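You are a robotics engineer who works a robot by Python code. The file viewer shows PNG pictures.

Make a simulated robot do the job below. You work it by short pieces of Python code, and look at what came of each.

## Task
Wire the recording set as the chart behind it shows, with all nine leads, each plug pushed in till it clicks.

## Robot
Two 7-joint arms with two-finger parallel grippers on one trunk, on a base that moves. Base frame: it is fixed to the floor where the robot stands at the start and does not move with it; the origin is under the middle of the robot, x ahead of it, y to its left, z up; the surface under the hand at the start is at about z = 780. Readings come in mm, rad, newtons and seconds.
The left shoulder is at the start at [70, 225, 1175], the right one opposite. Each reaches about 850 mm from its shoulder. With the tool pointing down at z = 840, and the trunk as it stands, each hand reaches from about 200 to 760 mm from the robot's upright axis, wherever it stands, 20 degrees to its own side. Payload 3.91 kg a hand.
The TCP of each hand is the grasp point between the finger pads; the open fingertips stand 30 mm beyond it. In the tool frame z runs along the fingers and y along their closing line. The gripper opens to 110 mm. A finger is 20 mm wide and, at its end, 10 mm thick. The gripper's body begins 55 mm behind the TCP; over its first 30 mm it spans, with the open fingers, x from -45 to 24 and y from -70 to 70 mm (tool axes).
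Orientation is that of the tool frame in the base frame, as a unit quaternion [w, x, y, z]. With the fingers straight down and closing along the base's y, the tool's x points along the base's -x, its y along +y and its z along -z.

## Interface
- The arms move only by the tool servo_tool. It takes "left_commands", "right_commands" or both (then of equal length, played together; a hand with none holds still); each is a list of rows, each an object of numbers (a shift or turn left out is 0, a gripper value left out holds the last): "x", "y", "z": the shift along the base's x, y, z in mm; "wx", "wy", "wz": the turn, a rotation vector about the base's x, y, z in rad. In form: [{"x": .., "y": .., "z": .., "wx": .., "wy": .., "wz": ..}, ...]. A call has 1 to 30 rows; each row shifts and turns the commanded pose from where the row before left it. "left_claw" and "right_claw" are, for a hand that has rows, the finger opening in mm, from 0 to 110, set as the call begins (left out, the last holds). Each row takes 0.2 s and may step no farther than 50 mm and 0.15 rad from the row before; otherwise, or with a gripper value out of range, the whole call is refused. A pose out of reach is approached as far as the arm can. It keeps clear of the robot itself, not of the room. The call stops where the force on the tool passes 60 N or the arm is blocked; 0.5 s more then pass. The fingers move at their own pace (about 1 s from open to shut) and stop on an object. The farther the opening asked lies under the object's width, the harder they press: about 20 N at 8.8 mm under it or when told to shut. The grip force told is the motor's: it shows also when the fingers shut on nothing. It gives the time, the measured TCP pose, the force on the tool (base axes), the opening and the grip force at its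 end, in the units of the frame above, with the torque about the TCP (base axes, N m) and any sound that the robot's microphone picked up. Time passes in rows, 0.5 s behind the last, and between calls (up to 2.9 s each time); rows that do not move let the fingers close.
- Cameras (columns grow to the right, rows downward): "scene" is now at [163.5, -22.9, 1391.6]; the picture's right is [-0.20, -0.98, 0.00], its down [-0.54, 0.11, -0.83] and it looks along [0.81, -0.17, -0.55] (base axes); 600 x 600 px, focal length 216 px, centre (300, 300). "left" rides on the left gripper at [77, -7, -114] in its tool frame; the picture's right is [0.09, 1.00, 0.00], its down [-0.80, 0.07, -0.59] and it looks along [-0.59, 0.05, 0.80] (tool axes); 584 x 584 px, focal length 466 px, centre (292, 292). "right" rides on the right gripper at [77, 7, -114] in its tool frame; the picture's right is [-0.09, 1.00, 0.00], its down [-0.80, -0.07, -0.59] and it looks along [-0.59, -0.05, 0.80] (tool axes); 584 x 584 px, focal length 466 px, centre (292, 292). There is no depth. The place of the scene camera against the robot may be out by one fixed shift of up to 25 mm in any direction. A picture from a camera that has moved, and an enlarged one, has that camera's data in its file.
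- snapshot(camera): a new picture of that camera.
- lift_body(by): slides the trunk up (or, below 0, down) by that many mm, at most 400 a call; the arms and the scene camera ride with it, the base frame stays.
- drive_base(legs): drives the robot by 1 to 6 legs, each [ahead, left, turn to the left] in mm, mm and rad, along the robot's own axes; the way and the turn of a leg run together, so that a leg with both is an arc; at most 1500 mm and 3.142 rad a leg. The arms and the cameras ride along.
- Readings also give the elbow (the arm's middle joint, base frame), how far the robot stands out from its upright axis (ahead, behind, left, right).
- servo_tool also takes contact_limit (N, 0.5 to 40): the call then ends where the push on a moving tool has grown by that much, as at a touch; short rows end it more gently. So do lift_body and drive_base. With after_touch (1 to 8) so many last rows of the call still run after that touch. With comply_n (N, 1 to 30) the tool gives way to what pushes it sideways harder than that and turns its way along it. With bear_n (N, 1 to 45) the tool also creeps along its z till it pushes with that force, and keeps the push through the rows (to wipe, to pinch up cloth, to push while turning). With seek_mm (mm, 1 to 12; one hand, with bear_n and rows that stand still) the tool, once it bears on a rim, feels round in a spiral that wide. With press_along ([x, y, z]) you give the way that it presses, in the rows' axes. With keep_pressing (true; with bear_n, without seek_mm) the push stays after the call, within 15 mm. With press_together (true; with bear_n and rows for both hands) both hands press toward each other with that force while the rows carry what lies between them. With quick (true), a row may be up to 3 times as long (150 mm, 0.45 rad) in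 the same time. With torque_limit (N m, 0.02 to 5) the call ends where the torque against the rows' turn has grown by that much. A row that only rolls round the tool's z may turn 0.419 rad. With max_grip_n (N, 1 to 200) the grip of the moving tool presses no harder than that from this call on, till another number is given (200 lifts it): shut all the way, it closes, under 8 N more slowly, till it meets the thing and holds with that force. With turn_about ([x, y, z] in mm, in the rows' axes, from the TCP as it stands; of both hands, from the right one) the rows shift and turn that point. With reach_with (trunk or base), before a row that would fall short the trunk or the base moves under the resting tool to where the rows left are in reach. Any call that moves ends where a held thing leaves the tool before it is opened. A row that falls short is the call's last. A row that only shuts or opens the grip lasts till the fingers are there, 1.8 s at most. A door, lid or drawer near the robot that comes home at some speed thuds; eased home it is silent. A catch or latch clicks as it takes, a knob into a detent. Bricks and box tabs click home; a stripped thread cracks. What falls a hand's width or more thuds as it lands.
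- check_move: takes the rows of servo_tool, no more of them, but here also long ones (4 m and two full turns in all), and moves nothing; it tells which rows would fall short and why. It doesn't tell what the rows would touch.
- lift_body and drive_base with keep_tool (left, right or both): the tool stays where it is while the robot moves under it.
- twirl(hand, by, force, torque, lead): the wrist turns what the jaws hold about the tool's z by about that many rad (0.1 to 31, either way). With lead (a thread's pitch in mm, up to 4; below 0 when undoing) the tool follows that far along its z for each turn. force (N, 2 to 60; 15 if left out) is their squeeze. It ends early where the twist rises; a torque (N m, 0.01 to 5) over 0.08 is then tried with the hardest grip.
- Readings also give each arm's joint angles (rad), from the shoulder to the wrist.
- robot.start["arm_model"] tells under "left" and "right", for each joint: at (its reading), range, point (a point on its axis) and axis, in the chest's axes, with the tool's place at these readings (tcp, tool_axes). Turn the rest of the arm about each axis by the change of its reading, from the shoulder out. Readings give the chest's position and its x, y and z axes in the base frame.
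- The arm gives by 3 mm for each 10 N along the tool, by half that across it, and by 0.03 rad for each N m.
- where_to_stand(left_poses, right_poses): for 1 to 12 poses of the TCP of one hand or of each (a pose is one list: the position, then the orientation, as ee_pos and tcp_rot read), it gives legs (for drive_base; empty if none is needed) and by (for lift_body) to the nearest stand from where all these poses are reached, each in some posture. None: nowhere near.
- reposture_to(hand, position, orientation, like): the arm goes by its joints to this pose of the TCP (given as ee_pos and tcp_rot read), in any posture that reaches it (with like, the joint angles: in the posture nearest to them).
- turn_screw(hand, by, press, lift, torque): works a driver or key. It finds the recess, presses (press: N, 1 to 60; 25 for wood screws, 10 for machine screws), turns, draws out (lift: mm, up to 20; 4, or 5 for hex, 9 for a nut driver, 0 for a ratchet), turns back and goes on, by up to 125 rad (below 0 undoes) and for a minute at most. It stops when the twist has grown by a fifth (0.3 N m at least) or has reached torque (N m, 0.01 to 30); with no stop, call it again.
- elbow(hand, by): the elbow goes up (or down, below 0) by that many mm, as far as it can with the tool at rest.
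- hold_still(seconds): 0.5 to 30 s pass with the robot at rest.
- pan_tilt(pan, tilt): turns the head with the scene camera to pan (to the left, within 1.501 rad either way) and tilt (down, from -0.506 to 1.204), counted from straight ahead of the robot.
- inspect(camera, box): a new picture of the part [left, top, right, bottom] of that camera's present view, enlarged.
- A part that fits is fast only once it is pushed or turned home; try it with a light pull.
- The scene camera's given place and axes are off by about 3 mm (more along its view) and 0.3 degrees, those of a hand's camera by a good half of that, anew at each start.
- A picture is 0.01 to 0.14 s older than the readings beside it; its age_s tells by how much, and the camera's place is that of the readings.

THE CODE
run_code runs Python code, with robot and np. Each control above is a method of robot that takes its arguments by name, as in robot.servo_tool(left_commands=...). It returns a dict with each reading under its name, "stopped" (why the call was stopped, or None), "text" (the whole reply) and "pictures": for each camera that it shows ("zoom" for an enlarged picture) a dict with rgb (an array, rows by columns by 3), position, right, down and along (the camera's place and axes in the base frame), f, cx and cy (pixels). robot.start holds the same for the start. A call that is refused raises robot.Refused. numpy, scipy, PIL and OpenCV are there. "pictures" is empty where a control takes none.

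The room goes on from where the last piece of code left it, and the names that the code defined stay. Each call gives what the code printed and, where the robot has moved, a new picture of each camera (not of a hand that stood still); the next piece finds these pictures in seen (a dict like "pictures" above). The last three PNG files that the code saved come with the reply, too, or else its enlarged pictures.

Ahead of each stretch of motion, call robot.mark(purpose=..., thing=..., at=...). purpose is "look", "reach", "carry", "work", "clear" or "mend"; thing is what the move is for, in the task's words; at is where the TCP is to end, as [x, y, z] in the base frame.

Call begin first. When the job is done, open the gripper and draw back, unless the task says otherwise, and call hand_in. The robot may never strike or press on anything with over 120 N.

Request:
begin()

```text
The code runs in /workdir/runs/start0.
time_s: 0.0
left_ee_pos: [571.3, 195.4, 1180.8]
left_tcp_rot: [0.003, 0.0, 1.0, -0.001]
left_force: [0.3, 0.6, -0.8]
left_torque: [0.02, 0.01, 0.0]
left_width: 110.1
left_finger_force: 0.1
left_joint angles: [2.473, 0.131, -2.546, 1.084, -1.464, 1.119, 2.112]
left_elbow: [267.9, 253.7, 1400.7]
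right_ee_pos: [493.6, -207.0, 1179.1]
right_tcp_rot: [0.0, 0.0, 1.0, 0.0]
right_force: [-0.1, -0.4, -0.4]
right_torque: [0.0, 0.0, 0.0]
right_width: 110.0
right_finger_force: 0.1
right_joint angles: [2.653, 0.403, -2.375, 1.525, -1.463, 0.951, 2.328]
right_elbow: [213.9, -332.0, 1417.9]
trunk travel left (down, up): [-670.0, 270.0]
robot x, y, heading: [0.3, 0.7, -0.002]
stands out: [622.0, 265.0, 328.0, 410.0]
chest position: [5.1, -0.5, 1175.4]
chest axes: [[1.0, 0.0, -0.0044], [0.0, 1.0, 0.0003], [0.0044, -0.0003, 1.0]]
head pan, tilt: [-0.206, 0.583]
at 0 s; pictures: scene, right, left
```

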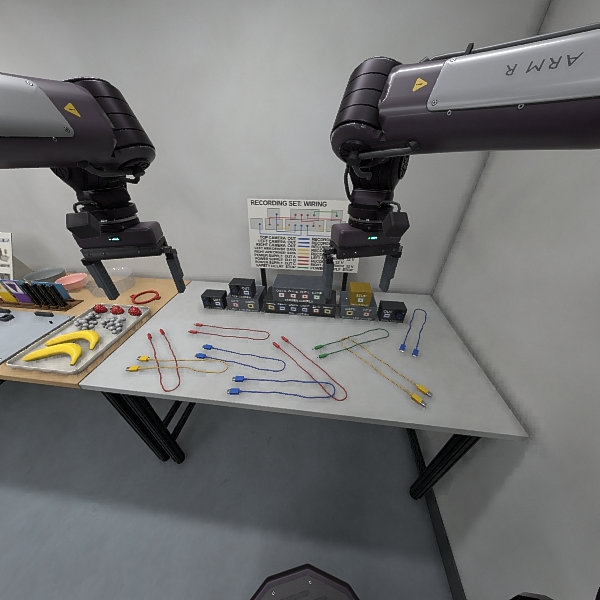

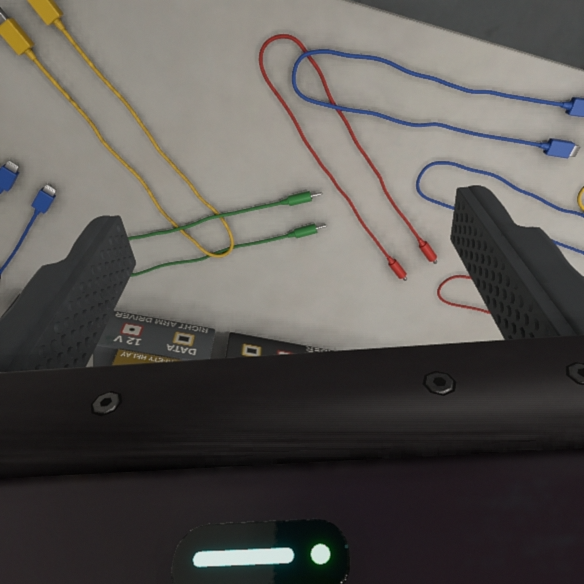

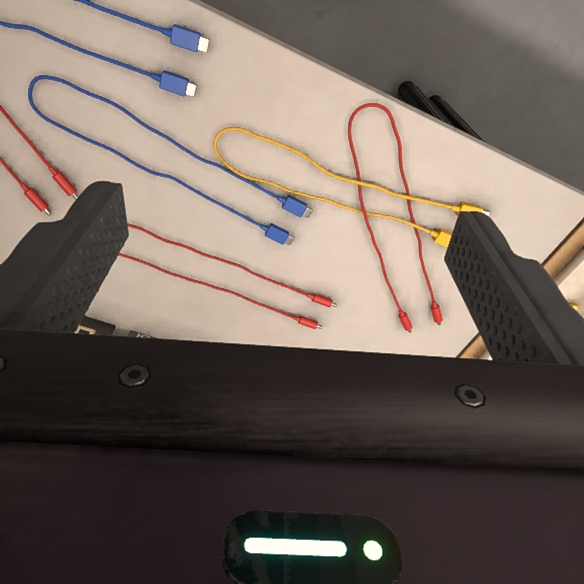

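```python
import numpy as np, json
from PIL import Image
print(robot.start.keys())
for k,v in robot.start['pictures'].items():
    print(k,{a:b for a,b in v.items() if a!='rgb'})
print(robot.start['arm_model'])
r=robot.inspect(camera='scene',box=[240,185,370,285]); Image.fromarray(r['pictures']['zoom']['rgb']).save('a.png'); print(r['text']);print({a:b for a,b in r['pictures']['zoom'].items() if a!='rgb'})
r=robot.inspect(camera='scene',box=[195,245,305,335]); Image.fromarray(r['pictures']['zoom']['rgb']).save('b.png')
r=robot.inspect(camera='scene',box=[300,245,410,335]); Image.fromarray(r['pictures']['zoom']['rgb']).save('c.png')
```

```text
dict_keys(['stopped', 'text', 'time_s', 'left_ee_pos', 'left_tcp_rot', 'left_force', 'left_torque', 'left_width', 'left_finger_force', 'left_joint angles', 'left_elbow', 'right_ee_pos', 'right_tcp_rot', 'right_force', 'right_torque', 'right_width', 'right_finger_force', 'right_joint angles', 'right_elbow', 'trunk travel left (down, up)', 'robot x, y, heading', 'stands out', 'chest position', 'chest axes', 'head pan, tilt', 'pictures', 'arm_model'])
scene {'position': array([ 163.5,  -22.9, 1391.6]), 'right': array([-2.048e-01, -9.788e-01,  6.000e-04]), 'down': array([-0.5431,  0.1131, -0.832 ]), 'along': array([ 0.8143, -0.1707, -0.5548]), 'f': 215.8, 'cx': 300.0, 'cy': 300.0, 'age_s': 0.044}
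right {'position': array([ 416.7, -200. , 1294. ]), 'right': array([ 8.800e-02,  9.961e-01, -6.000e-04]), 'down': array([ 0.8024, -0.0705,  0.5926]), 'along': array([ 0.5902, -0.0527, -0.8055]), 'f': 465.9, 'cx': 292.0, 'cy': 292.0, 'age_s': 0.048}
left {'position': array([ 494.8,  188.7, 1296.5]), 'right': array([-0.0868,  0.9963, -0.0014]), 'down': array([0.799 , 0.0705, 0.5972]), 'along': array([ 0.595 ,  0.0507, -0.8021]), 'f': 465.9, 'cx': 292.0, 'cy': 292.0, 'age_s': 0.041}
{'left': {'at': [2.47366, 0.13107, -2.54609, 1.08402, -1.46346, 1.11841, 2.1122], 'range': [[-1.15192, 2.96706], [-0.40143, 2.56563], [-2.56563, 2.56563], [0.03491, 2.51327], [-1.46608, 1.46608], [-2.00713, 2.00713], [-3.00197, 3.00197]], 'point': [[64.9, 155.3, 0.4], [64.9, 225.3, 0.4], [119.8, 237.1, 70.7], [262.0, 253.5, 225.7], [523.4, 138.3, 234.0], [558.6, 196.1, 201.6], [559.3, 196.0, 146.6]], 'axis': [[0.0, -1.0, 0.0003], [-0.7878, 0.0002, 0.616], [-0.6107, -0.1309, -0.781], [0.3753, 0.8206, -0.431], [-0.2135, -0.376, -0.9017], [-0.8566, 0.5158, -0.0122], [-0.0133, 0.0016, 0.9999]], 'slides': [False, False, False, False, False, False, False], 'tcp': [561.1, 195.8, 11.6], 'tool_axes': [[-0.9999, 0.0005, -0.0133], [0.0005, 1.0, -0.0016], [0.0133, -0.0016, -0.9999]]}, 'right': {'at': [2.65377, 0.40404, -2.37592, 1.52507, -1.46259, 0.95173, 2.32757], 'range': [[-1.15192, 2.96706], [-0.40143, 2.56563], [-2.56563, 2.56563], [0.03491, 2.51327], [-1.46608, 1.46608], [-2.00713, 2.00713], [-3.00197, 3.00197]], 'point': [[64.9, -154.7, 0.5], [64.9, -224.7, 0.5], [103.3, -260.0, 73.8], [208.4, -329.8, 242.9], [439.6, -161.9, 243.1], [481.8, -206.3, 199.9], [482.3, -206.4, 144.9]], 'axis': [[0.0, -1.0, 0.0003], [0.8854, -0.0001, -0.4649], [0.4274, -0.3929, 0.8142], [-0.4819, 0.663, 0.5729], [0.3921,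 -0.4216, 0.8177], [0.727, 0.6867, 0.0054], [0.0079, -0.0004, -1.0]], 'slides': [False, False, False, False, False, False, False], 'tcp': [483.3, -206.4, 9.9], 'tool_axes': [[-1.0, -0.0002, -0.0079], [-0.0002, 1.0, -0.0004], [0.0079, -0.0004, -1.0]]}}
4.61 times; it has an f, cx and cy of its own
{'position': array([ 163.5,  -22.9, 1391.6]), 'right': array([-2.048e-01, -9.788e-01,  6.000e-04]), 'down': array([-0.5431,  0.1131, -0.832 ]), 'along': array([ 0.8143, -0.1707, -0.5548]), 'f': 995.9, 'cx': 276.9, 'cy': 600.0, 'age_s': 0.044}
at 0 s; pictures: a.png, b.png, c.png
```

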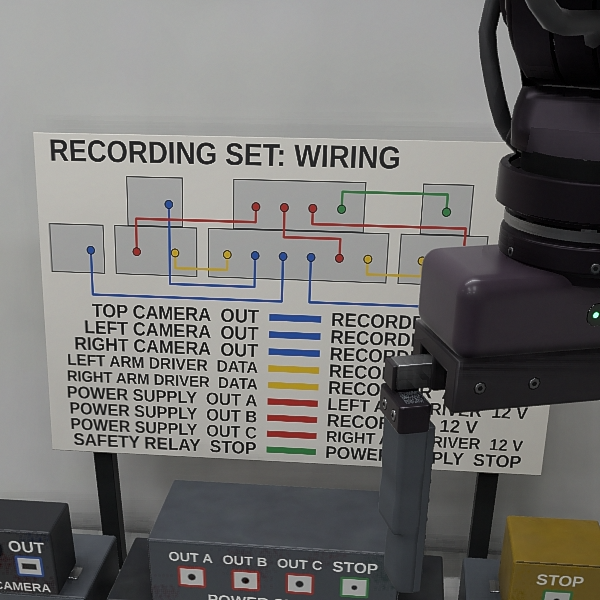

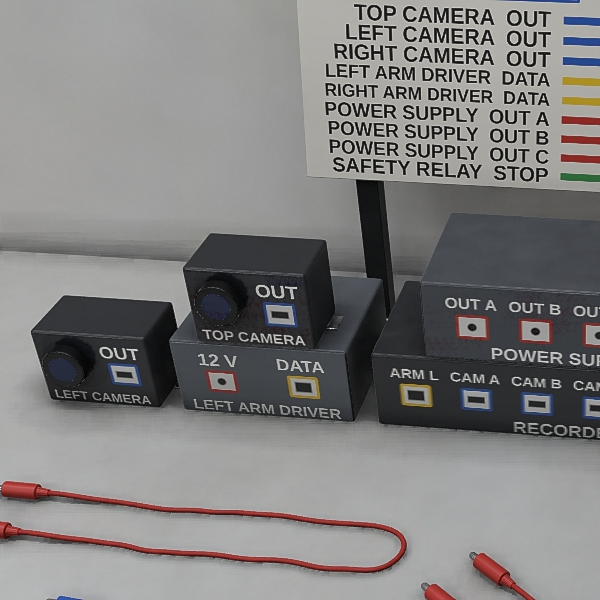

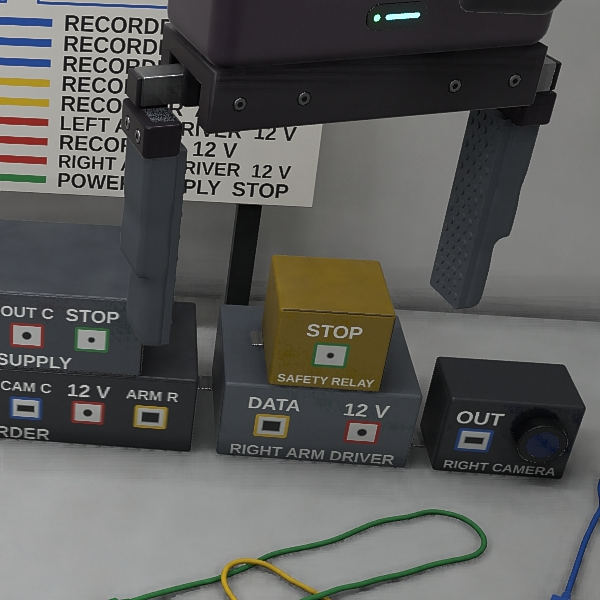

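```python
def zoom(cam,box,name=None):
    r=robot.inspect(camera=cam,box=[float(b) for b in box]); p=r['pictures']['zoom']
    if name: Image.fromarray(p['rgb']).save(name)
    return p
S0=robot.start['pictures']
za=zoom('scene',[115,310,245,420],'a.png')
zb=zoom('scene',[220,310,350,420],'b.png')
zc=zoom('scene',[310,300,440,420],'c.png')
```

```text
at 0 s; pictures: a.png, b.png, c.png
```

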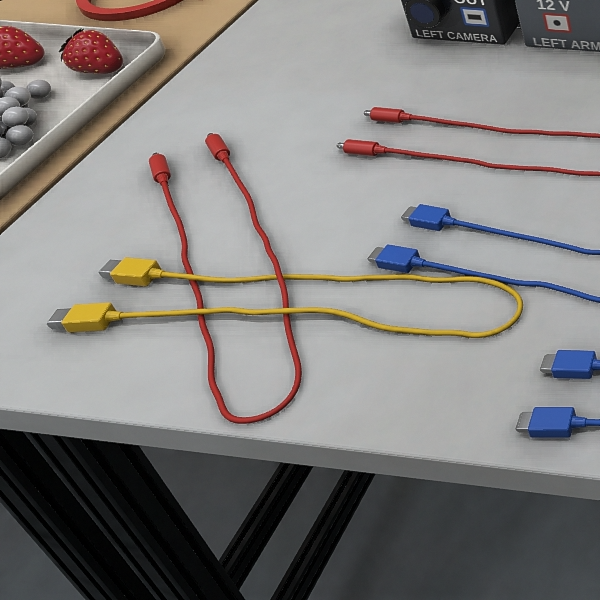

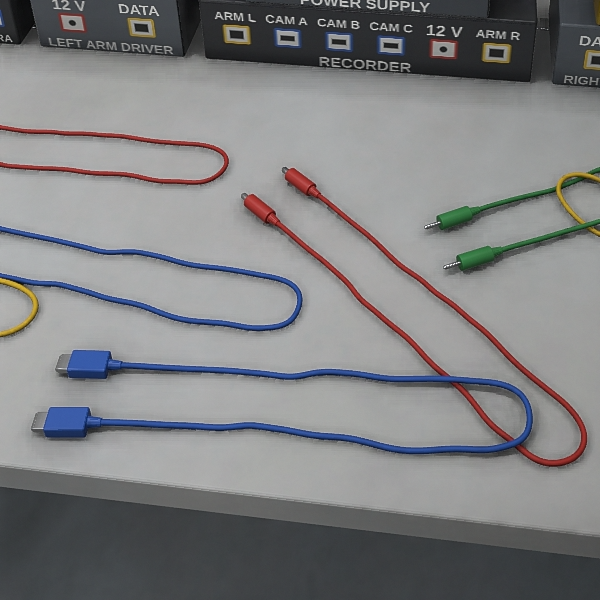

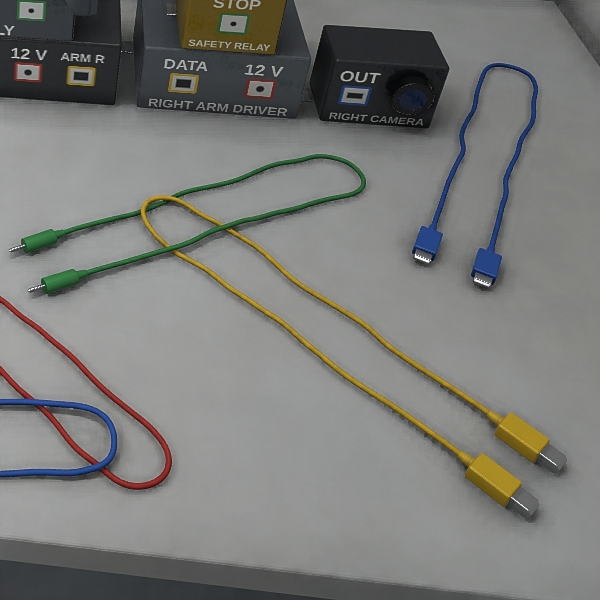

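```python
def ray(p,u,v):
    d=p['along']+p['right']*(u-p['cx'])/p['f']+p['down']*(v-p['cy'])/p['f']
    return np.array(p['position'],float),d/np.linalg.norm(d)
def onz(p,u,v,z):
    o,d=ray(p,u,v); return o+d*(z-o[2])/d[2]
def proj(p,X):
    X=np.asarray(X,float)-p['position']
    M=np.array([p['right'],p['down'],p['along']]).T
    c=np.linalg.solve(M,X.T).T
    return np.stack([p['cx']+p['f']*c[...,0]/c[...,2],p['cy']+p['f']*c[...,1]/c[...,2]],-1)
def tri(obs):
    A=np.zeros((3,3));b=np.zeros(3)
    for p,u,v in obs:
        o,d=ray(p,u,v);M=np.eye(3)-np.outer(d,d);A+=M;b+=M@o
    X=np.linalg.solve(A,b)
    res=[np.linalg.norm(np.cross(X-ray(p,u,v)[0],ray(p,u,v)[1])) for p,u,v in obs]
    return X,np.round(res,2)
np.set_printoptions(precision=2,suppress=True,linewidth=160)
zl1=zoom('left',[140,10,240,110],'a.png')
zl2=zoom('left',[250,180,400,330],'b.png')
zr1=zoom('right',[270,170,450,350],'c.png')
```

```text
at 0 s; pictures: a.png, b.png, c.png
```

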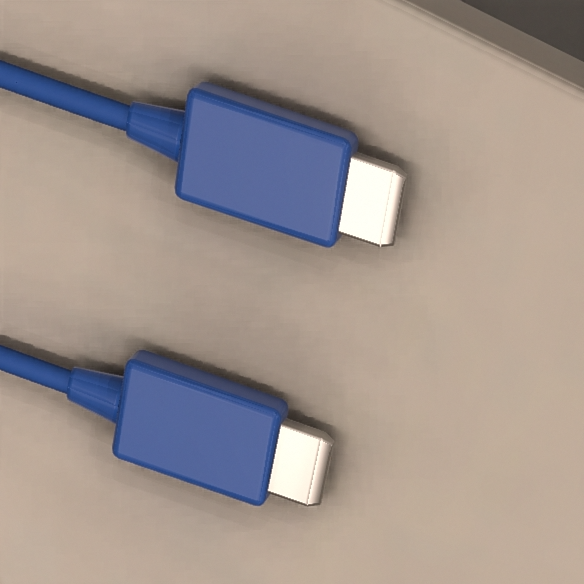

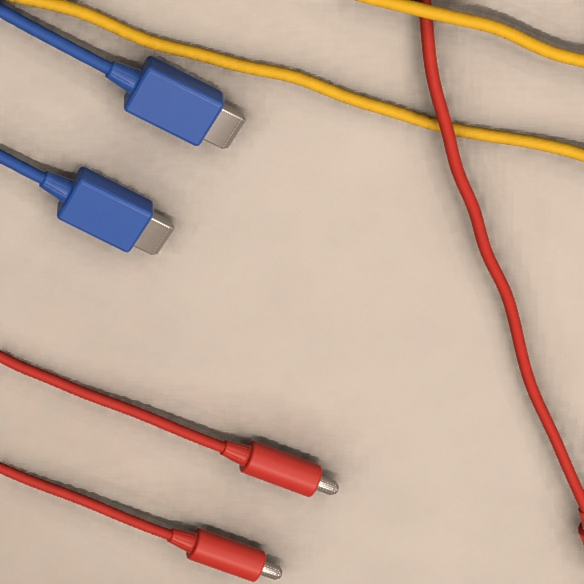

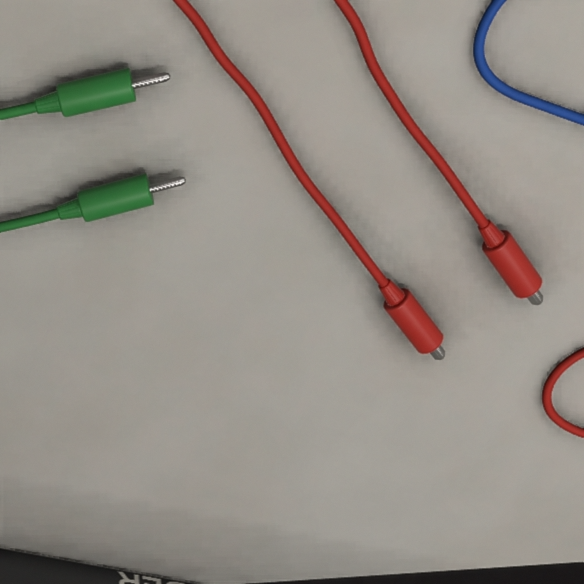

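```python
zl3=zoom('left',[10,150,110,250],'a.png')
pairs=[((zr1,440,357),(zb,284,168)),((zr1,538,302),(zb,244,194)),((zr1,170,76),(zb,444,267)),((zr1,186,181),(zb,425,228)),
((zl1,400,208),(zb,33,423)),((zl1,327,470),(zb,57,363)),((zl2,338,489),(za,337,146)),((zl2,281,573),(za,364,114)),((zl2,237,134),(za,370,255)),((zl2,166,239),(za,403,214))]
for a,b in pairs: print(tri([a,b]))
zl4=zoom('left',[380,185,500,345],'b.png')
zr2=zoom('right',[90,290,330,380],'c.png')
```

```text
(array([767.74, -83.  , 816.22]), array([7.18, 7.18]))
(array([745.97, -47.41, 815.07]), array([6.89, 6.89]))
(array([ 635.46, -182.34,  824.47]), array([5.22, 5.22]))
(array([ 676.76, -178.7 ,  822.49]), array([5.31, 5.31]))
(array([579.11, 113.33, 809.3 ]), array([4.02, 4.02]))
(array([619.86, 100.25, 811.65]), array([4.54, 4.54]))
(array([864.04, 275.42, 824.97]), array([3.54, 3.54]))
(array([902.61, 261.18, 825.05]), array([3.76, 3.76]))
(array([740.21, 228.57, 817.6 ]), array([2.9, 2.9]))
(array([776.78, 210.6 , 819.44]), array([3.33, 3.33]))
at 0 s; pictures: a.png, b.png, c.png
```

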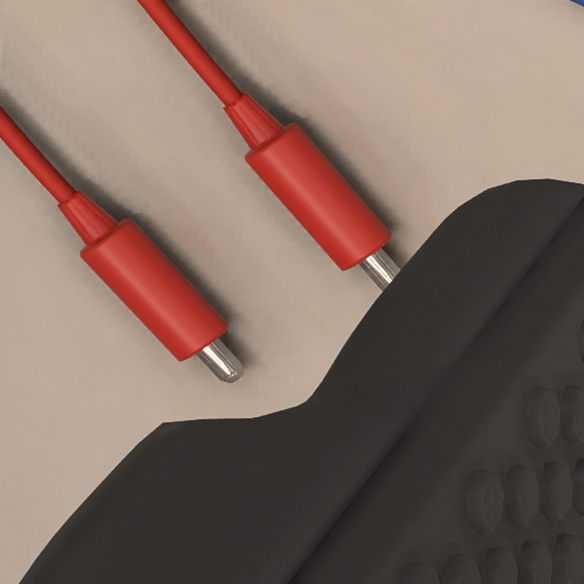

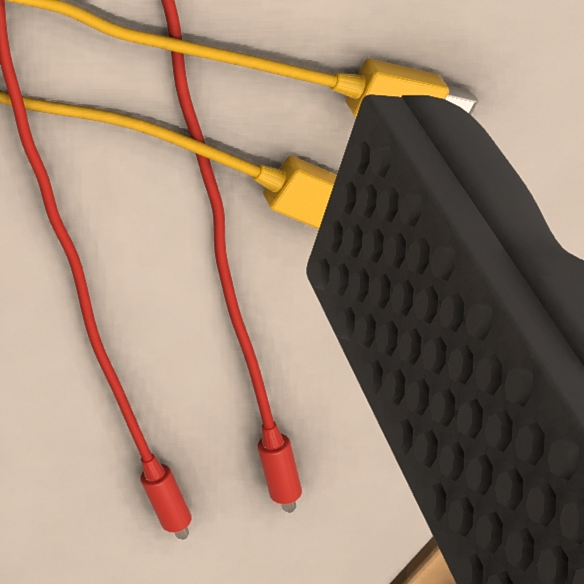

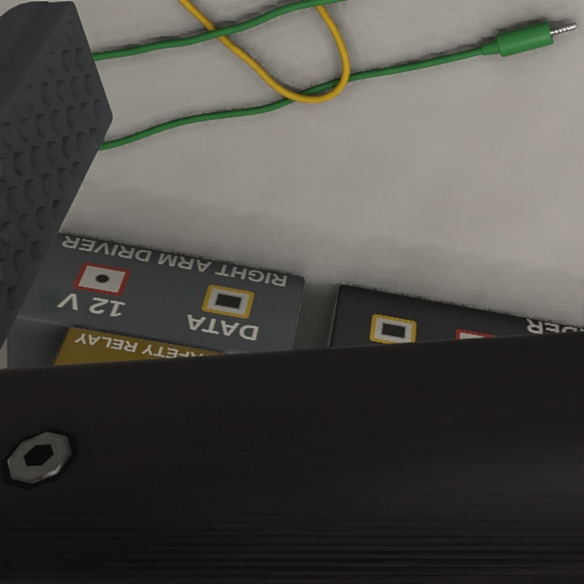

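```python
from scipy.optimize import least_squares
from scipy.spatial.transform import Rotation as Rot
zs1=zoom('scene',[200,270,270,340],'a.png')
zs2=zoom('scene',[265,270,335,340],'b.png')
zs3=zoom('scene',[335,270,410,345],'c.png')
print(tri([(zl3,232,375),(zr1,440,357)]))
print(tri([(zl3,68,201),(zr1,387,284)]))
print(tri([(zl3,235,103),(zr1,487,227)]))
```

```text
(array([780.77, -81.67, 788.19]), array([0.11, 0.11]))
(array([ 743.25, -104.7 ,  789.49]), array([0.3, 0.3]))
(array([720.22, -67.42, 789.42]), array([0.18, 0.18]))
at 0 s; pictures: a.png, b.png, c.png
```

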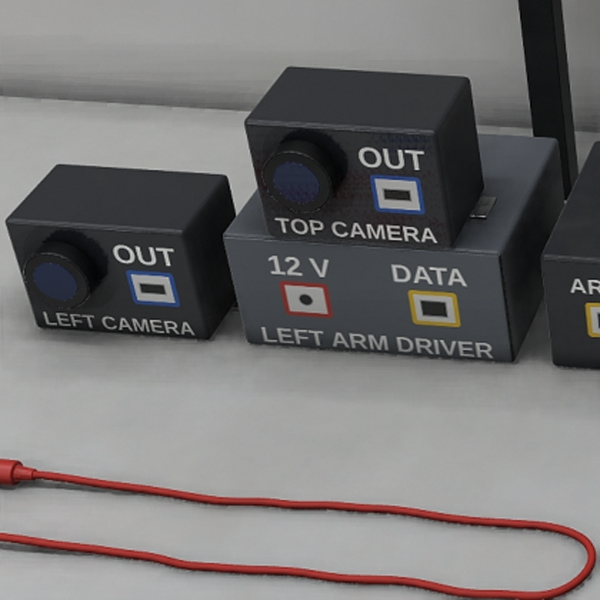

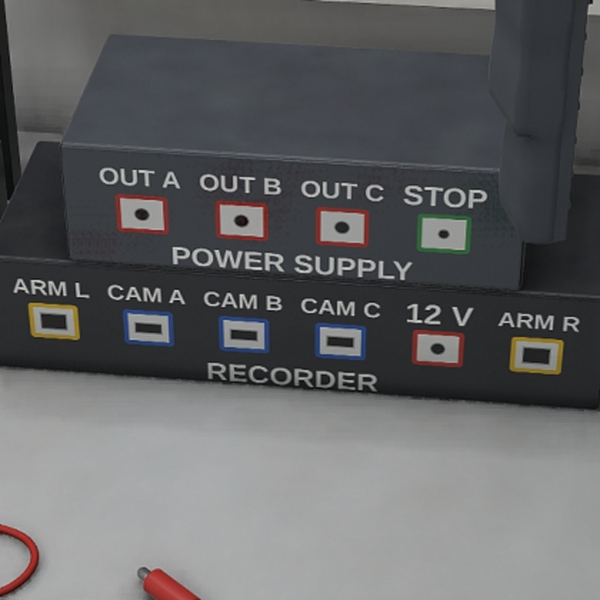

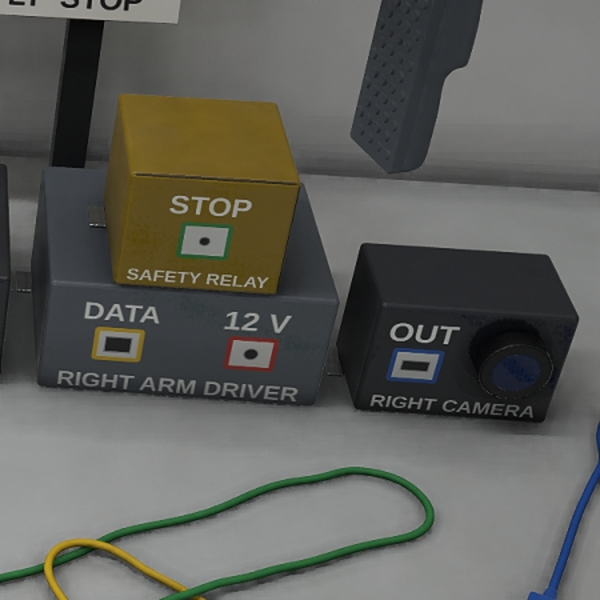

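```python
tracks=[[('r',zr1,440,357),('s',zb,284,168),('l',zl3,232,375)],
[('r',zr1,538,302),('s',zb,244,194)],[('r',zr1,170,76),('s',zb,444,267)],[('r',zr1,186,181),('s',zb,425,228)],
[('l',zl1,400,208),('s',zb,33,423)],[('l',zl1,327,470),('s',zb,57,363)],[('l',zl2,338,489),('s',za,337,146)],[('l',zl2,281,573),('s',za,364,114)],
[('l',zl2,237,134),('s',za,370,255)],[('l',zl2,166,239),('s',za,403,214)],
[('l',zl3,68,201),('r',zr1,387,284),('s',zb,320,196)],[('l',zl3,235,103),('r',zr1,487,227),('s',zb,279,223)],
[('r',zr2,102,278),('s',zs3,251,354)],[('r',zr2,229,301),('s',zs3,118,344)],[('r',zr2,393,331),('s',zs2,536,356)],
[('l',zl4,149,459),('s',za,227,162)],[('l',zl4,271,428),('s',za,164,183)],
[('l',zl1,128,120),('s',zb,102,421)],[('l',zl1,70,383),('s',zb,122,364)],
[('l',zl4,334,81),('s',za,120,315)],[('l',zl4,259,172),('s',za,162,273)]]
def corr(p,dp,dr):
    R=Rot.from_rotvec(dr).as_matrix(); q=dict(p); q['position']=p['position']+dp
    for k in('right','down','along'): q[k]=R@p[k]
    return q
def f(x):
    c={'s':(x[0:3],x[3:6]),'l':(x[6:9],x[9:12]),'r':(x[12:15],x[15:18])}
    out=[]
    for i,t in enumerate(tracks):
        X=x[18+3*i:21+3*i]
        for k,p,u,v in t:
            out+=list((proj(corr(p,*c[k]),X)-[u,v])/1.5)
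    out+=list(x[0:3]/20)+list(x[3:6]/0.005)+list(x[6:9]/1.5)+list(x[9:12]/0.003)+list(x[12:15]/1.5)+list(x[15:18]/0.003)
    zs=[x[20+3*i] for i in (0,1,2,3,6,7,10,11,15,16)]
    out+=list((np.array(zs)-np.mean(zs))/0.7)
    return np.array(out)
x0=np.concatenate([np.zeros(18)]+[tri([o[1:] for o in t])[0] for t in tracks])
s=least_squares(f,x0,x_scale='jac'); x=s.x
print(x[:3],x[3:6]*1000,x[6:9],x[9:12]*1000,x[12:15],x[15:18]*1000, np.sqrt(np.mean(s.fun**2)))
print(x[18:].reshape(-1,3))
SC=(x[0:3].copy(),x[3:6].copy()); LC=(x[6:9].copy(),x[9:12].copy()); RC=(x[12:15].copy(),x[15:18].copy())
```

```text
[ -9.76   1.43 -10.95] [ 2.7   0.76 -5.64] [-0.06 -0.02  0.12] [-0.64  0.27  0.61] [ 0.11  0.01 -0.06] [-0.34 -0.5   1.3 ] 0.32569353362609155
[[ 780.12  -81.31  789.51]
 [ 756.79  -44.52  789.75]
 [ 647.95 -185.1   789.71]
 [ 690.63 -181.18  789.64]
 [ 580.24  113.21  787.75]
 [ 622.53   99.85  789.46]
 [ 888.42  284.56  789.76]
 [ 929.39  269.38  789.77]
 [ 752.51  233.32  788.97]
 [ 790.87  214.57  790.73]
 [ 743.33 -104.83  789.88]
 [ 719.99  -67.5   789.8 ]
 [ 810.31 -451.73  817.11]
 [ 831.65 -384.69  818.84]
 [ 865.87 -296.53  815.51]
 [ 889.47  374.74  789.58]
 [ 870.69  417.31  789.73]
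 [ 570.97   69.13  789.02]
 [ 612.22   56.04  789.25]
 [ 726.43  398.08  792.77]
 [ 761.06  382.07  793.92]]
at 0 s; pictures: none, as the robot has not moved
```

```python
cs=lambda p: corr(p,*SC)
sc=cs(S0['scene'])
ZT=783.5
for nm,(p,u,v) in dict(Lcam_bl=(zs1,40,336),Ldrv_bl=(zs1,243,343),Ldrv_br=(zs1,513,362),rec_bl=(zs1,553,367),rec_br=(zs2,597,407),rdrv_bl=(zs3,40,388),rdrv_br=(zs3,320,404),rcam_bl=(zs3,356,410),rcam_br=(zs3,545,422)).items():
    print(nm,onz(cs(p),u,v,ZT))
for uv in [(80,384),(527,435),(432,295),(191,281)]: print(uv,onz(sc,*uv,ZT))
for uv in [(428,495),(458,599),(410,432)]: print('floor',uv,onz(sc,*uv,0))
a=onz(sc,80,384,ZT);b=onz(sc,527,435,ZT);print(np.degrees(np.arctan2(*(a-b)[:2])))
a=onz(cs(zs1),243,343,ZT);b=onz(cs(zs3),320,404,ZT);print(np.degrees(np.arctan2(*(a-b)[:2])))
zoom('scene',[380,200,600,600],'a.png');zoom('scene',[60,360,360,600],'b.png');zoom('scene',[60,150,210,310],'c.png')
```

```text
Lcam_bl [1046.31  244.63  783.5 ]
Ldrv_bl [1016.    135.69  783.5 ]
Ldrv_br [967.44  -6.8  783.5 ]
rec_bl [958.42 -27.41 783.5 ]
rec_br [ 857.73 -329.05  783.5 ]
rdrv_bl [ 845.92 -349.65  783.5 ]
rdrv_br [ 800.42 -493.48  783.5 ]
rcam_bl [ 791.58 -510.    783.5 ]
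rcam_br [ 760.82 -603.88  783.5 ]
(80, 384) [708.96 569.83 783.5 ]
(527, 435) [ 293.32 -646.43  783.5 ]
(432, 295) [ 927.52 -881.51  783.5 ]
(191, 281) [1352.33  362.27  783.5 ]
floor (428, 495) [ 362.11 -703.98    0.  ]
floor (458, 599) [  78.18 -607.58    0.  ]
floor (410, 432) [ 637.82 -798.67    0.  ]
18.867328103161196
18.91354840027757
at 0 s; pictures: a.png, b.png, c.png
```

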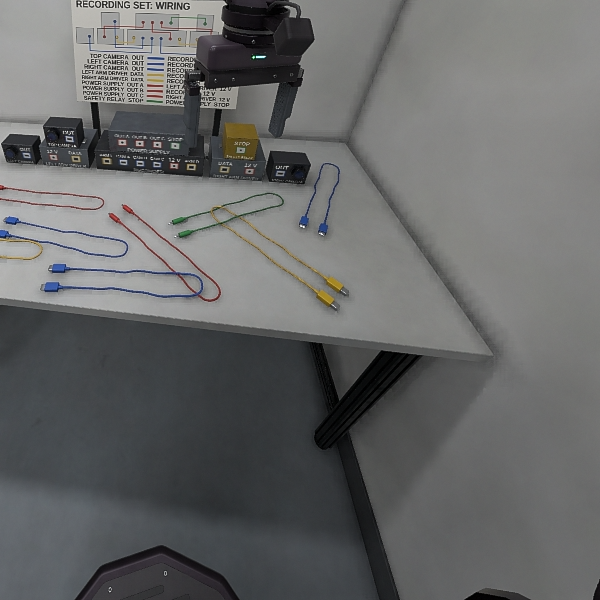

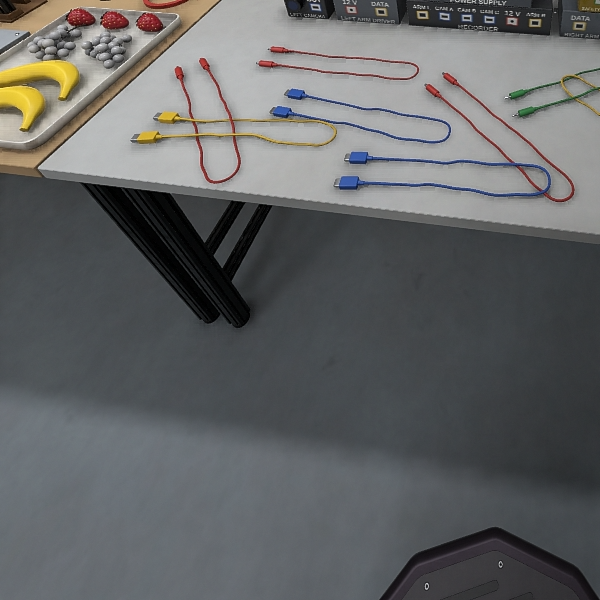

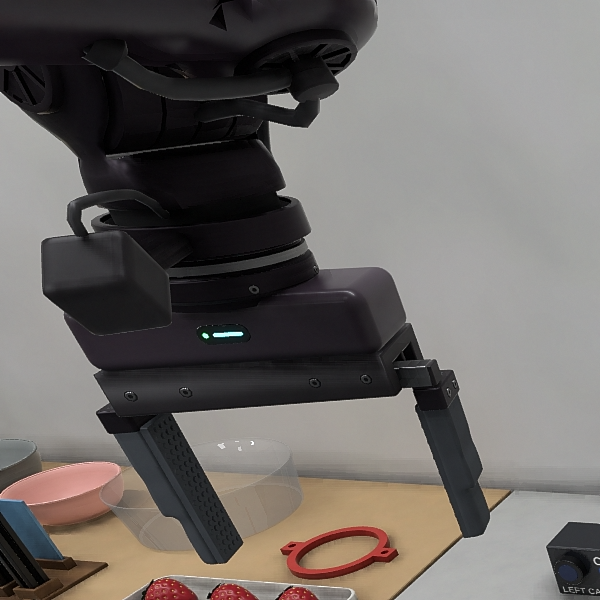

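```python
TH=np.radians(-18.9)
RT=Rot.from_rotvec([0,0,TH]).as_matrix()
toT=lambda p: np.asarray(p)@RT
toB=lambda p: np.asarray(p)@RT.T
def ona(p,u,v,a):
    o,d=ray(p,u,v);o=toT(o);d=toT(d);return o+d*(a-o[0])/d[0]
socks0=dict(LCAM=(zs1,153,290),L12=(zs1,307,300),LDATA=(zs1,434,309),TOP=(zs1,397,195),ARML=(zs2,54,321),CAMA=(zs2,148,328),CAMB=(zs2,244,335),CAMC=(zs2,340,342),REC12=(zs2,437,349),ARMR=(zs2,536,356),
 OUTA=(zs2,142,214),OUTB=(zs2,241,221),OUTC=(zs2,342,227),PSTOP=(zs2,443,234),RDATA=(zs3,118,344),R12=(zs3,251,354),RCAM=(zs3,416,366),RSTOP=(zs3,204,241))
SK={k:ona(cs(p),u,v,916.5) for k,(p,u,v) in socks0.items()}
for k in SK: print(k,SK[k])
print('tops',ona(cs(zs2),63,145,917),ona(cs(zs2),0,262,917),ona(cs(zs1),246,121,917),ona(cs(zs3),107,173,917),ona(cs(zs1),224,237,917),ona(cs(zs1),8,220,917))
pl=dict(Y1a=(za,(52,320),(120,315)),Y1b=(za,(103,269),(162,273)),R1a=(za,(154,153),(164,183)),R1b=(za,(211,133),(227,162)),
 R3a=(za,(337,146),(385,152)),R3b=(za,(364,114),(411,117)),B1a=(za,(370,255),(428,264)),B1b=(za,(403,214),(456,222)),
 B2a=(zb,(33,423),(102,421)),B2b=(zb,(57,363),(122,364)),R2a=(zb,(244,194),(279,223)),R2b=(zb,(284,168),(320,196)),
 Ga=(zb,(444,267),(506,252)),Gb=(zb,(425,228),(481,208)),Y2a=(zc,(534,510),(463,457)),Y2b=(zc,(562,466),(493,415)),B3a=(zc,(422,261),(434,225)),B3b=(zc,(483,285),(493,247)))
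PL={}
for k,(p,t,r_) in pl.items():
    t=toT(onz(cs(p),*t,789.7));r_=toT(onz(cs(p),*r_,789.7));d=t-r_
    PL[k]=(t,np.degrees(np.arctan2(d[1],d[0])))
    print(k,t,round(PL[k][1],1),round(np.linalg.norm(d),1))
loops=dict(Y1=(za,521,305),R1=(za,243,420),R3=(zb,228,162),B1=(zb,300,300),B2=(zb,531,415),R2=(zb,568,460),G=(zc,364,178),Y2=(zc,150,202),B3=(zc,510,66))
for k,(p,u,v) in loops.items():
    q=toT(onz(cs(p),u,v,786)); m=(PL[k+'a'][0]+PL[k+'b'][0])/2
    print(k,q,'tip-to-tip length',round(2*np.linalg.norm(q-m)+28))
```

```text
LCAM [916.5  501.16 815.62]
L12 [916.5  415.44 816.  ]
LDATA [916.5  345.94 815.81]
TOP [916.5  355.96 885.87]
ARML [916.5  250.57 815.92]
CAMA [916.5  200.72 815.57]
CAMB [916.5  150.31 815.31]
CAMC [916.5  100.4  815.05]
REC12 [916.5   50.48 814.84]
ARMR [916.5    0.06 814.72]
OUTA [916.5  200.37 885.8 ]
OUTB [916.5  150.49 885.33]
OUTC [916.5  100.13 885.51]
PSTOP [916.5   50.3  885.12]
RDATA [916.5  -95.4  815.07]
R12 [ 916.5 -165.7  814.5]
RCAM [ 916.5  -251.49  814.07]
RSTOP [ 916.5  -130.41  884.74]
tops [917.   237.92 922.79] [917.   276.29 850.75] [917.   428.55 923.9 ] [917.   -76.68 921.78] [917.   454.26 852.74] [917.   572.87 854.57]
Y1a [550.37 661.   789.7 ] 102.1 46.7
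Y1b [598.09 659.34 789.7 ] 92.0 47.4
R1a [722.2  711.03 789.7 ] 45.8 47.5
R1b [752.22 678.7  789.7 ] 48.9 50.5
R3a [749.1  557.63 789.7 ] 87.0 45.8
R3b [792.6  556.68 789.7 ] 91.3 44.7
B1a [634.84 464.29 789.7 ] 86.1 48.9
B1b [678.75 460.15 789.7 ] 85.9 46.7
B2a [510.96 294.27 789.7 ] 98.5 44.8
B2b [556.72 295.88 789.7 ] 95.7 45.1
R2a [731.37 203.49 789.7 ] 50.9 45.1
R2b [765.61 176.45 789.7 ] 50.7 46.2
Ga [673.02  34.93 789.7 ] 113.6 51.1
Gb [711.1   52.15 789.7 ] 121.8 51.4
Y2a [ 535.17 -283.89  789.7 ] -134.5 45.7
Y2b [ 567.98 -312.29  789.7 ] -136.6 46.1
B3a [ 738.24 -270.33  789.7 ] 154.0 46.3
B3b [ 718.38 -310.07  789.7 ] 153.9 46.5
Y1 [605.42 331.4  786.  ] tip-to-tip length 689
R1 [494.19 476.8  786.  ] tip-to-tip length 681
R3 [771.18 226.86 786.  ] tip-to-tip length 689
B1 [632.51 139.13 786.  ] tip-to-tip length 676
B2 [557.2  -29.19 786.  ] tip-to-tip length 678
R2 [527.98 -52.   786.  ] tip-to-tip length 683
G [ 835.49 -247.98  786.  ] tip-to-tip length 678
Y2 [783.96 -61.72 786.  ] tip-to-tip length 691
B3 [1022.52 -430.45  786.  ] tip-to-tip length 680
at 0 s; pictures: none, as the robot has not moved
```

```python
AM=robot.start['arm_model']
def rotm(ax,a):
    K=np.array([[0,-ax[2],ax[1]],[ax[2],0,-ax[0]],[-ax[1],ax[0],0]]);return np.eye(3)+np.sin(a)*K+(1-np.cos(a))*K@K
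class Arm:
    def __init__(s,m):
        s.q0=np.array(m['at']);s.P=np.array(m['point']);s.A=np.array(m['axis']);s.A/=np.linalg.norm(s.A,axis=1)[:,None]
        s.t=np.array(m['tcp']);s.R=Rot.from_matrix(np.array(m['tool_axes']).T).as_matrix();s.lo,s.hi=np.array(m['range']).T
    def fk(s,q):
        R=np.eye(3);t=np.zeros(3);Ps=[];As=[]
        for i in range(7):
            Ps.append(R@s.P[i]+t);As.append(R@s.A[i])
            Ri=rotm(s.A[i],q[i]-s.q0[i]);t=t+R@(s.P[i]-Ri@s.P[i]);R=R@Ri
        return R@s.t+t,R@s.R,np.array(Ps),np.array(As)
    def ik(s,p,R,q,it=80,marg=0.03):
        q=np.array(q,float)
        for _ in range(it):
            t,Rc,Ps,As=s.fk(q)
            e=np.concatenate([(p-t)/300,Rot.from_matrix(R@Rc.T).as_rotvec()])
            if np.linalg.norm(e)<1e-3: return q,True
            J=np.vstack([np.cross(As,t-Ps).T/300,As.T]);w=np.ones(7)
            for k in range(3):
                Jw=J*w;dq=w*(Jw.T@np.linalg.solve(Jw@Jw.T+1e-3*np.eye(6),e))
                bad=((q<=s.lo+marg+1e-6)&(dq<0))|((q>=s.hi-marg-1e-6)&(dq>0))
                if not bad.any():break
                w[bad]=0
            m=np.abs(dq).max()
            if m>0.3:dq*=0.3/m
            q=np.clip(q+dq,s.lo+marg,s.hi-marg)
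        return q,False
ARM={h:Arm(AM[h]) for h in('left','right')}
R0=np.diag([-1.,1,-1])
def ori(yaw,tilt):  # degrees; frame of the set
    return Rot.from_rotvec([0,0,np.radians(yaw)]).as_matrix()@Rot.from_rotvec([0,-np.radians(tilt),0]).as_matrix()@R0
print(ori(0,30))
def follow(h,q,p0,y0,t0,p1,y1,t1,n=12):
    for s_ in np.linspace(0,1,n+1)[1:]:
        q,ok=ARM[h].ik(p0+(p1-p0)*s_,ori(y0+(y1-y0)*s_,t0+(t1-t0)*s_),q)
    return q,ok
def testall(h,sa,sb,cz,tilt,keys,skeys,hd=0):
    A=ARM[h];Rh=Rot.from_rotvec([0,0,np.radians(hd)]).as_matrix()
    ch=np.array([sa,sb,cz])
    for k in skeys:
        p=SK[k]+[-18,0,0]-ori(0,tilt)[:,2]*25
        q,ok=follow(h,A.q0,A.t,0,0,(p-ch)@Rh,-hd,tilt);print(h,k,ok,q)
    for k in keys:
        t,y=PL[k]
        for yy in ([y] if (y>0)==(h=='right') else [y,y+(360 if h=='right' else -360)]):
            p=t-25*np.array([np.cos(np.radians(y)),np.sin(np.radians(y)),0])-ori(y,tilt)[:,2]*25
            q,ok=follow(h,A.q0,A.t,0,0,(p-ch)@Rh,yy-hd,tilt,20);print(h,k,round(yy),ok,q,A.fk(q)[2][3]@Rh.T+ch)
testall('left',230,126,1175,28,['Y1a','R1a','R3b','B1a','B2a','R2b','Ga'],['LCAM','LDATA','CAMA','CAMC','ARMR','OUTA','PSTOP'])
testall('right',230,126,1175,28,['R3b','B1a','B2a','R2b','Ga','Y2a','B3b'],['LCAM','LDATA','CAMA','CAMC','ARMR','OUTA','PSTOP','RCAM'])
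```

```text
[[-0.87  0.    0.5 ]
 [ 0.    1.    0.  ]
 [-0.5   0.   -0.87]]
left LCAM True [ 1.84  0.73 -2.5   1.26 -0.5   0.11  2.25]
left LDATA True [ 1.82  0.47 -2.4   1.36 -0.62 -0.04  2.53]
left CAMA True [ 1.76  0.13 -2.32  1.21 -0.74 -0.03  2.76]
left CAMC True [ 1.69 -0.16 -2.32  0.95 -0.81  0.06  2.85]
left ARMR True [ 1.21 -0.37 -1.06  0.37 -0.79 -0.89  1.7 ]
left OUTA True [ 1.91  0.16 -2.28  1.3  -0.82  0.04  2.78]
left PSTOP True [ 1.8  -0.29 -2.29  0.85 -0.92  0.2   2.87]
left Y1a 102 True [ 0.03  0.06  0.79  1.91 -1.27 -1.98  2.19] [320.01 384.09 877.53]
left Y1a -258 True [ 2.01  1.31 -2.54  1.89 -1.37 -0.41 -2.34] [ 382.66  637.94 1198.64]
left R1a 46 True [ 2.02  1.37 -2.54  1.61 -0.78 -0.34  2.55] [ 365.96  642.99 1191.84]
left R1a -314 False [ 1.89  0.99 -2.54  1.69 -1.05 -0.51 -2.97] [ 465.75  595.53 1215.04]
left R3b 91 False [ 0.81  0.4  -0.27  0.85 -1.44 -1.61  2.97] [509.64 463.7  997.42]
left R3b -269 True [ 1.75  0.42 -2.54  1.15 -1.15  0.15 -2.39] [ 571.45  463.91 1210.77]
left B1a 86 True [-0.03  0.51 -0.3   2.03  0.02 -1.97  1.81] [307.74 493.05 910.5 ]
left B1a -274 True [ 1.93  0.49 -2.54  1.94 -1.2  -0.11 -1.88] [ 553.02  482.43 1256.56]
left B2a 99 False [-0.27  0.56 -0.62  2.25 -0.08 -1.98  2.55] [243.42 501.21 919.85]
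left B2a -261 True [ 2.13 -0.3  -2.52  2.11 -0.76  0.35 -0.93] [ 542.83  251.68 1313.28]
left R2b 51 True [ 0.5  -0.11 -0.56  1.36 -1.   -1.94  2.39] [452.13 308.35 922.69]
left R2b -309 True [ 1.89 -0.37 -2.53  1.36 -1.    0.25 -2.14] [ 561.29  231.72 1247.14]
left Ga 114 False [ 0.62 -0.37 -0.81  0.98  0.06 -1.98  2.74] [467.16 228.83 961.5 ]
left Ga -246 False [ 1.81 -0.37 -2.54  1.11 -0.83  0.92 -1.14] [ 566.11  231.85 1226.25]
right LCAM False [ 0.92 -0.37 -0.85  0.73 -0.7  -1.25  1.7 ]
right LDATA False [ 0.91 -0.37 -0.74  0.7  -0.33 -1.29  1.19]
right CAMA True [ 1.65 -0.34 -2.4   0.75 -0.82  0.18  2.9 ]
right CAMC True [ 1.75 -0.03 -2.36  1.12 -0.74  0.03  2.85]
right ARMR True [ 1.81  0.24 -2.4   1.3  -0.66 -0.03  2.73]
right OUTA True [ 1.82 -0.3  -2.34  0.87 -0.88  0.23  2.92]
right PSTOP True [ 1.93  0.15 -2.33  1.31 -0.79  0.06  2.81]
right RCAM True [ 1.85  0.72 -2.53  1.26 -0.47  0.13  2.27]
right R3b 91 False [ 1.34 -0.37 -1.84  0.62 -0.99  0.37  1.09] [ 559.2    28.16 1108.89]
right B1a 86 True [ 1.16 -0.37 -1.52  0.91 -1.   -0.26  1.16] [ 545.43   28.82 1068.94]
right B2a 99 True [ 1.81 -0.04 -2.25  1.94 -0.36 -0.08  1.72] [ 588.18  -71.43 1235.77]
right R2b 51 True [ 1.81  0.21 -2.35  1.67 -0.41 -0.08  2.13] [ 585.6  -148.49 1233.82]
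right Ga 114 True [ 1.9   0.53 -2.54  1.67 -0.4   0.58  0.81] [ 550.38 -240.73 1245.83]
right Y2a -134 False [ 2.81  2.54 -2.54  1.71 -1.44 -1.19  2.97] [ 234.33 -279.01  942.66]
right Y2a 226 True [ 1.93  0.86 -2.54  1.88 -1.34  0.08 -1.48] [ 491.24 -319.19 1232.29]
right B3b 154 False [ 1.51  0.49 -2.54  0.5  -1.44  1.02 -1.22] [ 563.24 -230.7  1144.58]
at 0 s; pictures: none, as the robot has not moved
```

```python
for uv in [(165,459),(182,461),(415,497)]: print('leg',toT(onz(sc,*uv,0)))
print('base front',[toT(onz(sc,307,564,z)) for z in (150,250,350)])
def gpose(k,tilt,back=25):
    t,y=PL[k]; return t-back*np.array([np.cos(np.radians(y)),np.sin(np.radians(y)),0])-ori(y,tilt)[:,2]*25,y
def spose(k,tilt): return SK[k]+[-16,0,0]-ori(0,tilt)[:,2]*25,0
def best(h,stand,p,y,tilt):
    sa,sb,hd,cz=stand;A=ARM[h];Rh=Rot.from_rotvec([0,0,np.radians(hd)]).as_matrix()
    pl_=(p-np.array([sa,sb,cz]))@Rh;R=ori(y-hd,tilt);bm=-1;bq=None
    yy=np.radians(y-hd)
    for q3,q2 in((-2.4,0.5),(-1.9,0.3),(-1.5,0.6)):
        q=np.array([1.8,q2,q3,1.5,-0.8,0.0,np.clip(2.4-yy*(1 if h=='right' else -1),-2.8,2.8)])
        q,ok=A.ik(pl_,R,q,it=50)
        if ok:
            m=np.minimum(q-A.lo,A.hi-q);m[2]+=0.3;m=m.min()
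            if m>bm:bm,bq=m,q
    return bm,bq
import itertools,time
t0=time.time()
for stand in [(250,126,0,1175),(250,126,0,1275),(250,50,0,1175),(250,50,0,1275),(250,0,0,1275),(280,50,0,1275),(250,100,-20,1275)]:
    out=[]
    for k in['B3a','B3b','Y2a','Y2b','Ga','R2b']:
        p,y=gpose(k,25);out.append((k,round(best('right',stand,p,y%360,25)[0],2)))
    for k in['RCAM','RDATA','ARMR','CAMC']:
        p,y=spose(k,25);out.append((k,round(best('right',stand,p,y,25)[0],2)))
    print(stand,' '.join(f'{a}:{b}' for a,b in out))
for stand in [(250,0,0,1175),(250,-50,0,1275),(250,-50,-20,1175),(250,0,-30,1175),(250,50,-30,1275)]:
    out=[]
    for k in['B3a','B3b','Y2a','Y2b']:
        p,y=gpose(k,25);out.append((k,round(best('left',stand,p,y%360-360,25)[0],2)))
    for k in['RCAM','RDATA','ARMR','CAMC']:
        p,y=spose(k,25);out.append((k,round(best('left',stand,p,y,25)[0],2)))
    print('L',stand,' '.join(f'{a}:{b}' for a,b in out))
for stand in [(250,400,0,1175),(250,480,0,1175),(250,550,0,1175),(250,620,0,1175),(250,480,0,1275),(250,480,15,1175)]:
    out=[]
    for k in['Y1a','R1a','R1b','R3b','B1a','B2a','R2b']:
        p,y=gpose(k,25);out.append((k,round(best('right',stand,p,y%360,25)[0],2)))
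    for k in['LCAM','L12','TOP','ARML','CAMB','OUTB','REC12']:
        p,y=spose(k,25);out.append((k,round(best('right',stand,p,y,25)[0],2)))
    print(stand,' '.join(f'{a}:{b}' for a,b in out))
print(time.time()-t0)
```

```text
leg [560.41 825.63   0.  ]
leg [562.57 727.69   0.  ]
leg [ 555.4  -483.24    0.  ]
base front [array([272.68,  20.5 , 150.  ]), array([262.9 ,  21.23, 250.  ]), array([253.13,  21.96, 350.  ])]
(250, 126, 0, 1175) B3a:-1 B3b:-1 Y2a:0.12 Y2b:0.13 Ga:0.67 R2b:0.73 RCAM:0.67 RDATA:0.63 ARMR:0.48 CAMC:0.42
(250, 126, 0, 1275) B3a:-1 B3b:-1 Y2a:0.34 Y2b:0.35 Ga:0.7 R2b:0.75 RCAM:0.84 RDATA:0.74 ARMR:0.67 CAMC:0.45
(250, 50, 0, 1175) B3a:0.25 B3b:0.23 Y2a:0.21 Y2b:0.21 Ga:0.69 R2b:0.55 RCAM:0.7 RDATA:0.5 ARMR:0.43 CAMC:0.28
(250, 50, 0, 1275) B3a:-1 B3b:-1 Y2a:0.33 Y2b:0.33 Ga:0.7 R2b:0.52 RCAM:0.8 RDATA:0.69 ARMR:0.53 CAMC:0.16
(250, 0, 0, 1275) B3a:0.38 B3b:0.38 Y2a:0.36 Y2b:0.37 Ga:0.7 R2b:0.35 RCAM:0.76 RDATA:0.65 ARMR:0.36 CAMC:0.03
(280, 50, 0, 1275) B3a:0.38 B3b:0.38 Y2a:0.33 Y2b:0.33 Ga:0.71 R2b:0.55 RCAM:0.8 RDATA:0.68 ARMR:0.55 CAMC:0.27
(250, 100, -20, 1275) B3a:-1 B3b:-1 Y2a:0.3 Y2b:0.31 Ga:0.44 R2b:0.2 RCAM:0.36 RDATA:0.21 ARMR:0.03 CAMC:-1
L (250, 0, 0, 1175) B3a:-1 B3b:-1 Y2a:0.03 Y2b:-1 RCAM:-1 RDATA:0.07 ARMR:0.41 CAMC:0.46
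L (250, -50, 0, 1275) B3a:-1 B3b:-1 Y2a:0.15 Y2b:-1 RCAM:-1 RDATA:0.18 ARMR:0.53 CAMC:0.69
L (250, -50, -20, 1175) B3a:-1 B3b:-1 Y2a:0.62 Y2b:0.53 RCAM:0.25 RDATA:0.21 ARMR:0.33 CAMC:0.49
L (250, 0, -30, 1175) B3a:-1 B3b:-1 Y2a:0.69 Y2b:0.61 RCAM:0.16 RDATA:0.1 ARMR:0.21 CAMC:0.44
L (250, 50, -30, 1275) B3a:-1 B3b:-1 Y2a:0.51 Y2b:0.38 RCAM:-1 RDATA:0.17 ARMR:0.23 CAMC:0.4
(250, 400, 0, 1175) Y1a:0.26 R1a:-1 R1b:0.05 R3b:0.38 B1a:0.6 B2a:0.16 R2b:0.7 LCAM:0.05 L12:0.4 TOP:0.35 ARML:0.51 CAMB:0.67 OUTB:0.54 REC12:0.68
(250, 480, 0, 1175) Y1a:0.51 R1a:0.23 R1b:0.34 R3b:0.61 B1a:0.5 B2a:0.2 R2b:0.7 LCAM:0.39 L12:0.44 TOP:0.44 ARML:0.64 CAMB:0.69 OUTB:0.58 REC12:0.65
(250, 550, 0, 1175) Y1a:0.55 R1a:0.47 R1b:0.54 R3b:0.75 B1a:0.46 B2a:0.31 R2b:0.66 LCAM:0.43 L12:0.48 TOP:0.5 ARML:0.7 CAMB:0.66 OUTB:0.61 REC12:0.66
(250, 620, 0, 1175) Y1a:0.42 R1a:0.62 R1b:0.71 R3b:0.72 B1a:0.47 B2a:0.37 R2b:0.63 LCAM:0.47 L12:0.6 TOP:0.54 ARML:0.68 CAMB:0.65 OUTB:0.63 REC12:0.6
(250, 480, 0, 1275) Y1a:0.5 R1a:0.18 R1b:0.28 R3b:0.52 B1a:0.72 B2a:0.44 R2b:0.9 LCAM:0.29 L12:0.57 TOP:0.53 ARML:0.75 CAMB:0.81 OUTB:0.68 REC12:0.86
(250, 480, 15, 1175) Y1a:0.54 R1a:0.52 R1b:0.61 R3b:0.71 B1a:0.3 B2a:0.11 R2b:0.66 LCAM:0.28 L12:0.39 TOP:0.36 ARML:0.61 CAMB:0.61 OUTB:0.48 REC12:0.65
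3.675079822540283
at 0 s; pictures: none, as the robot has not moved
```

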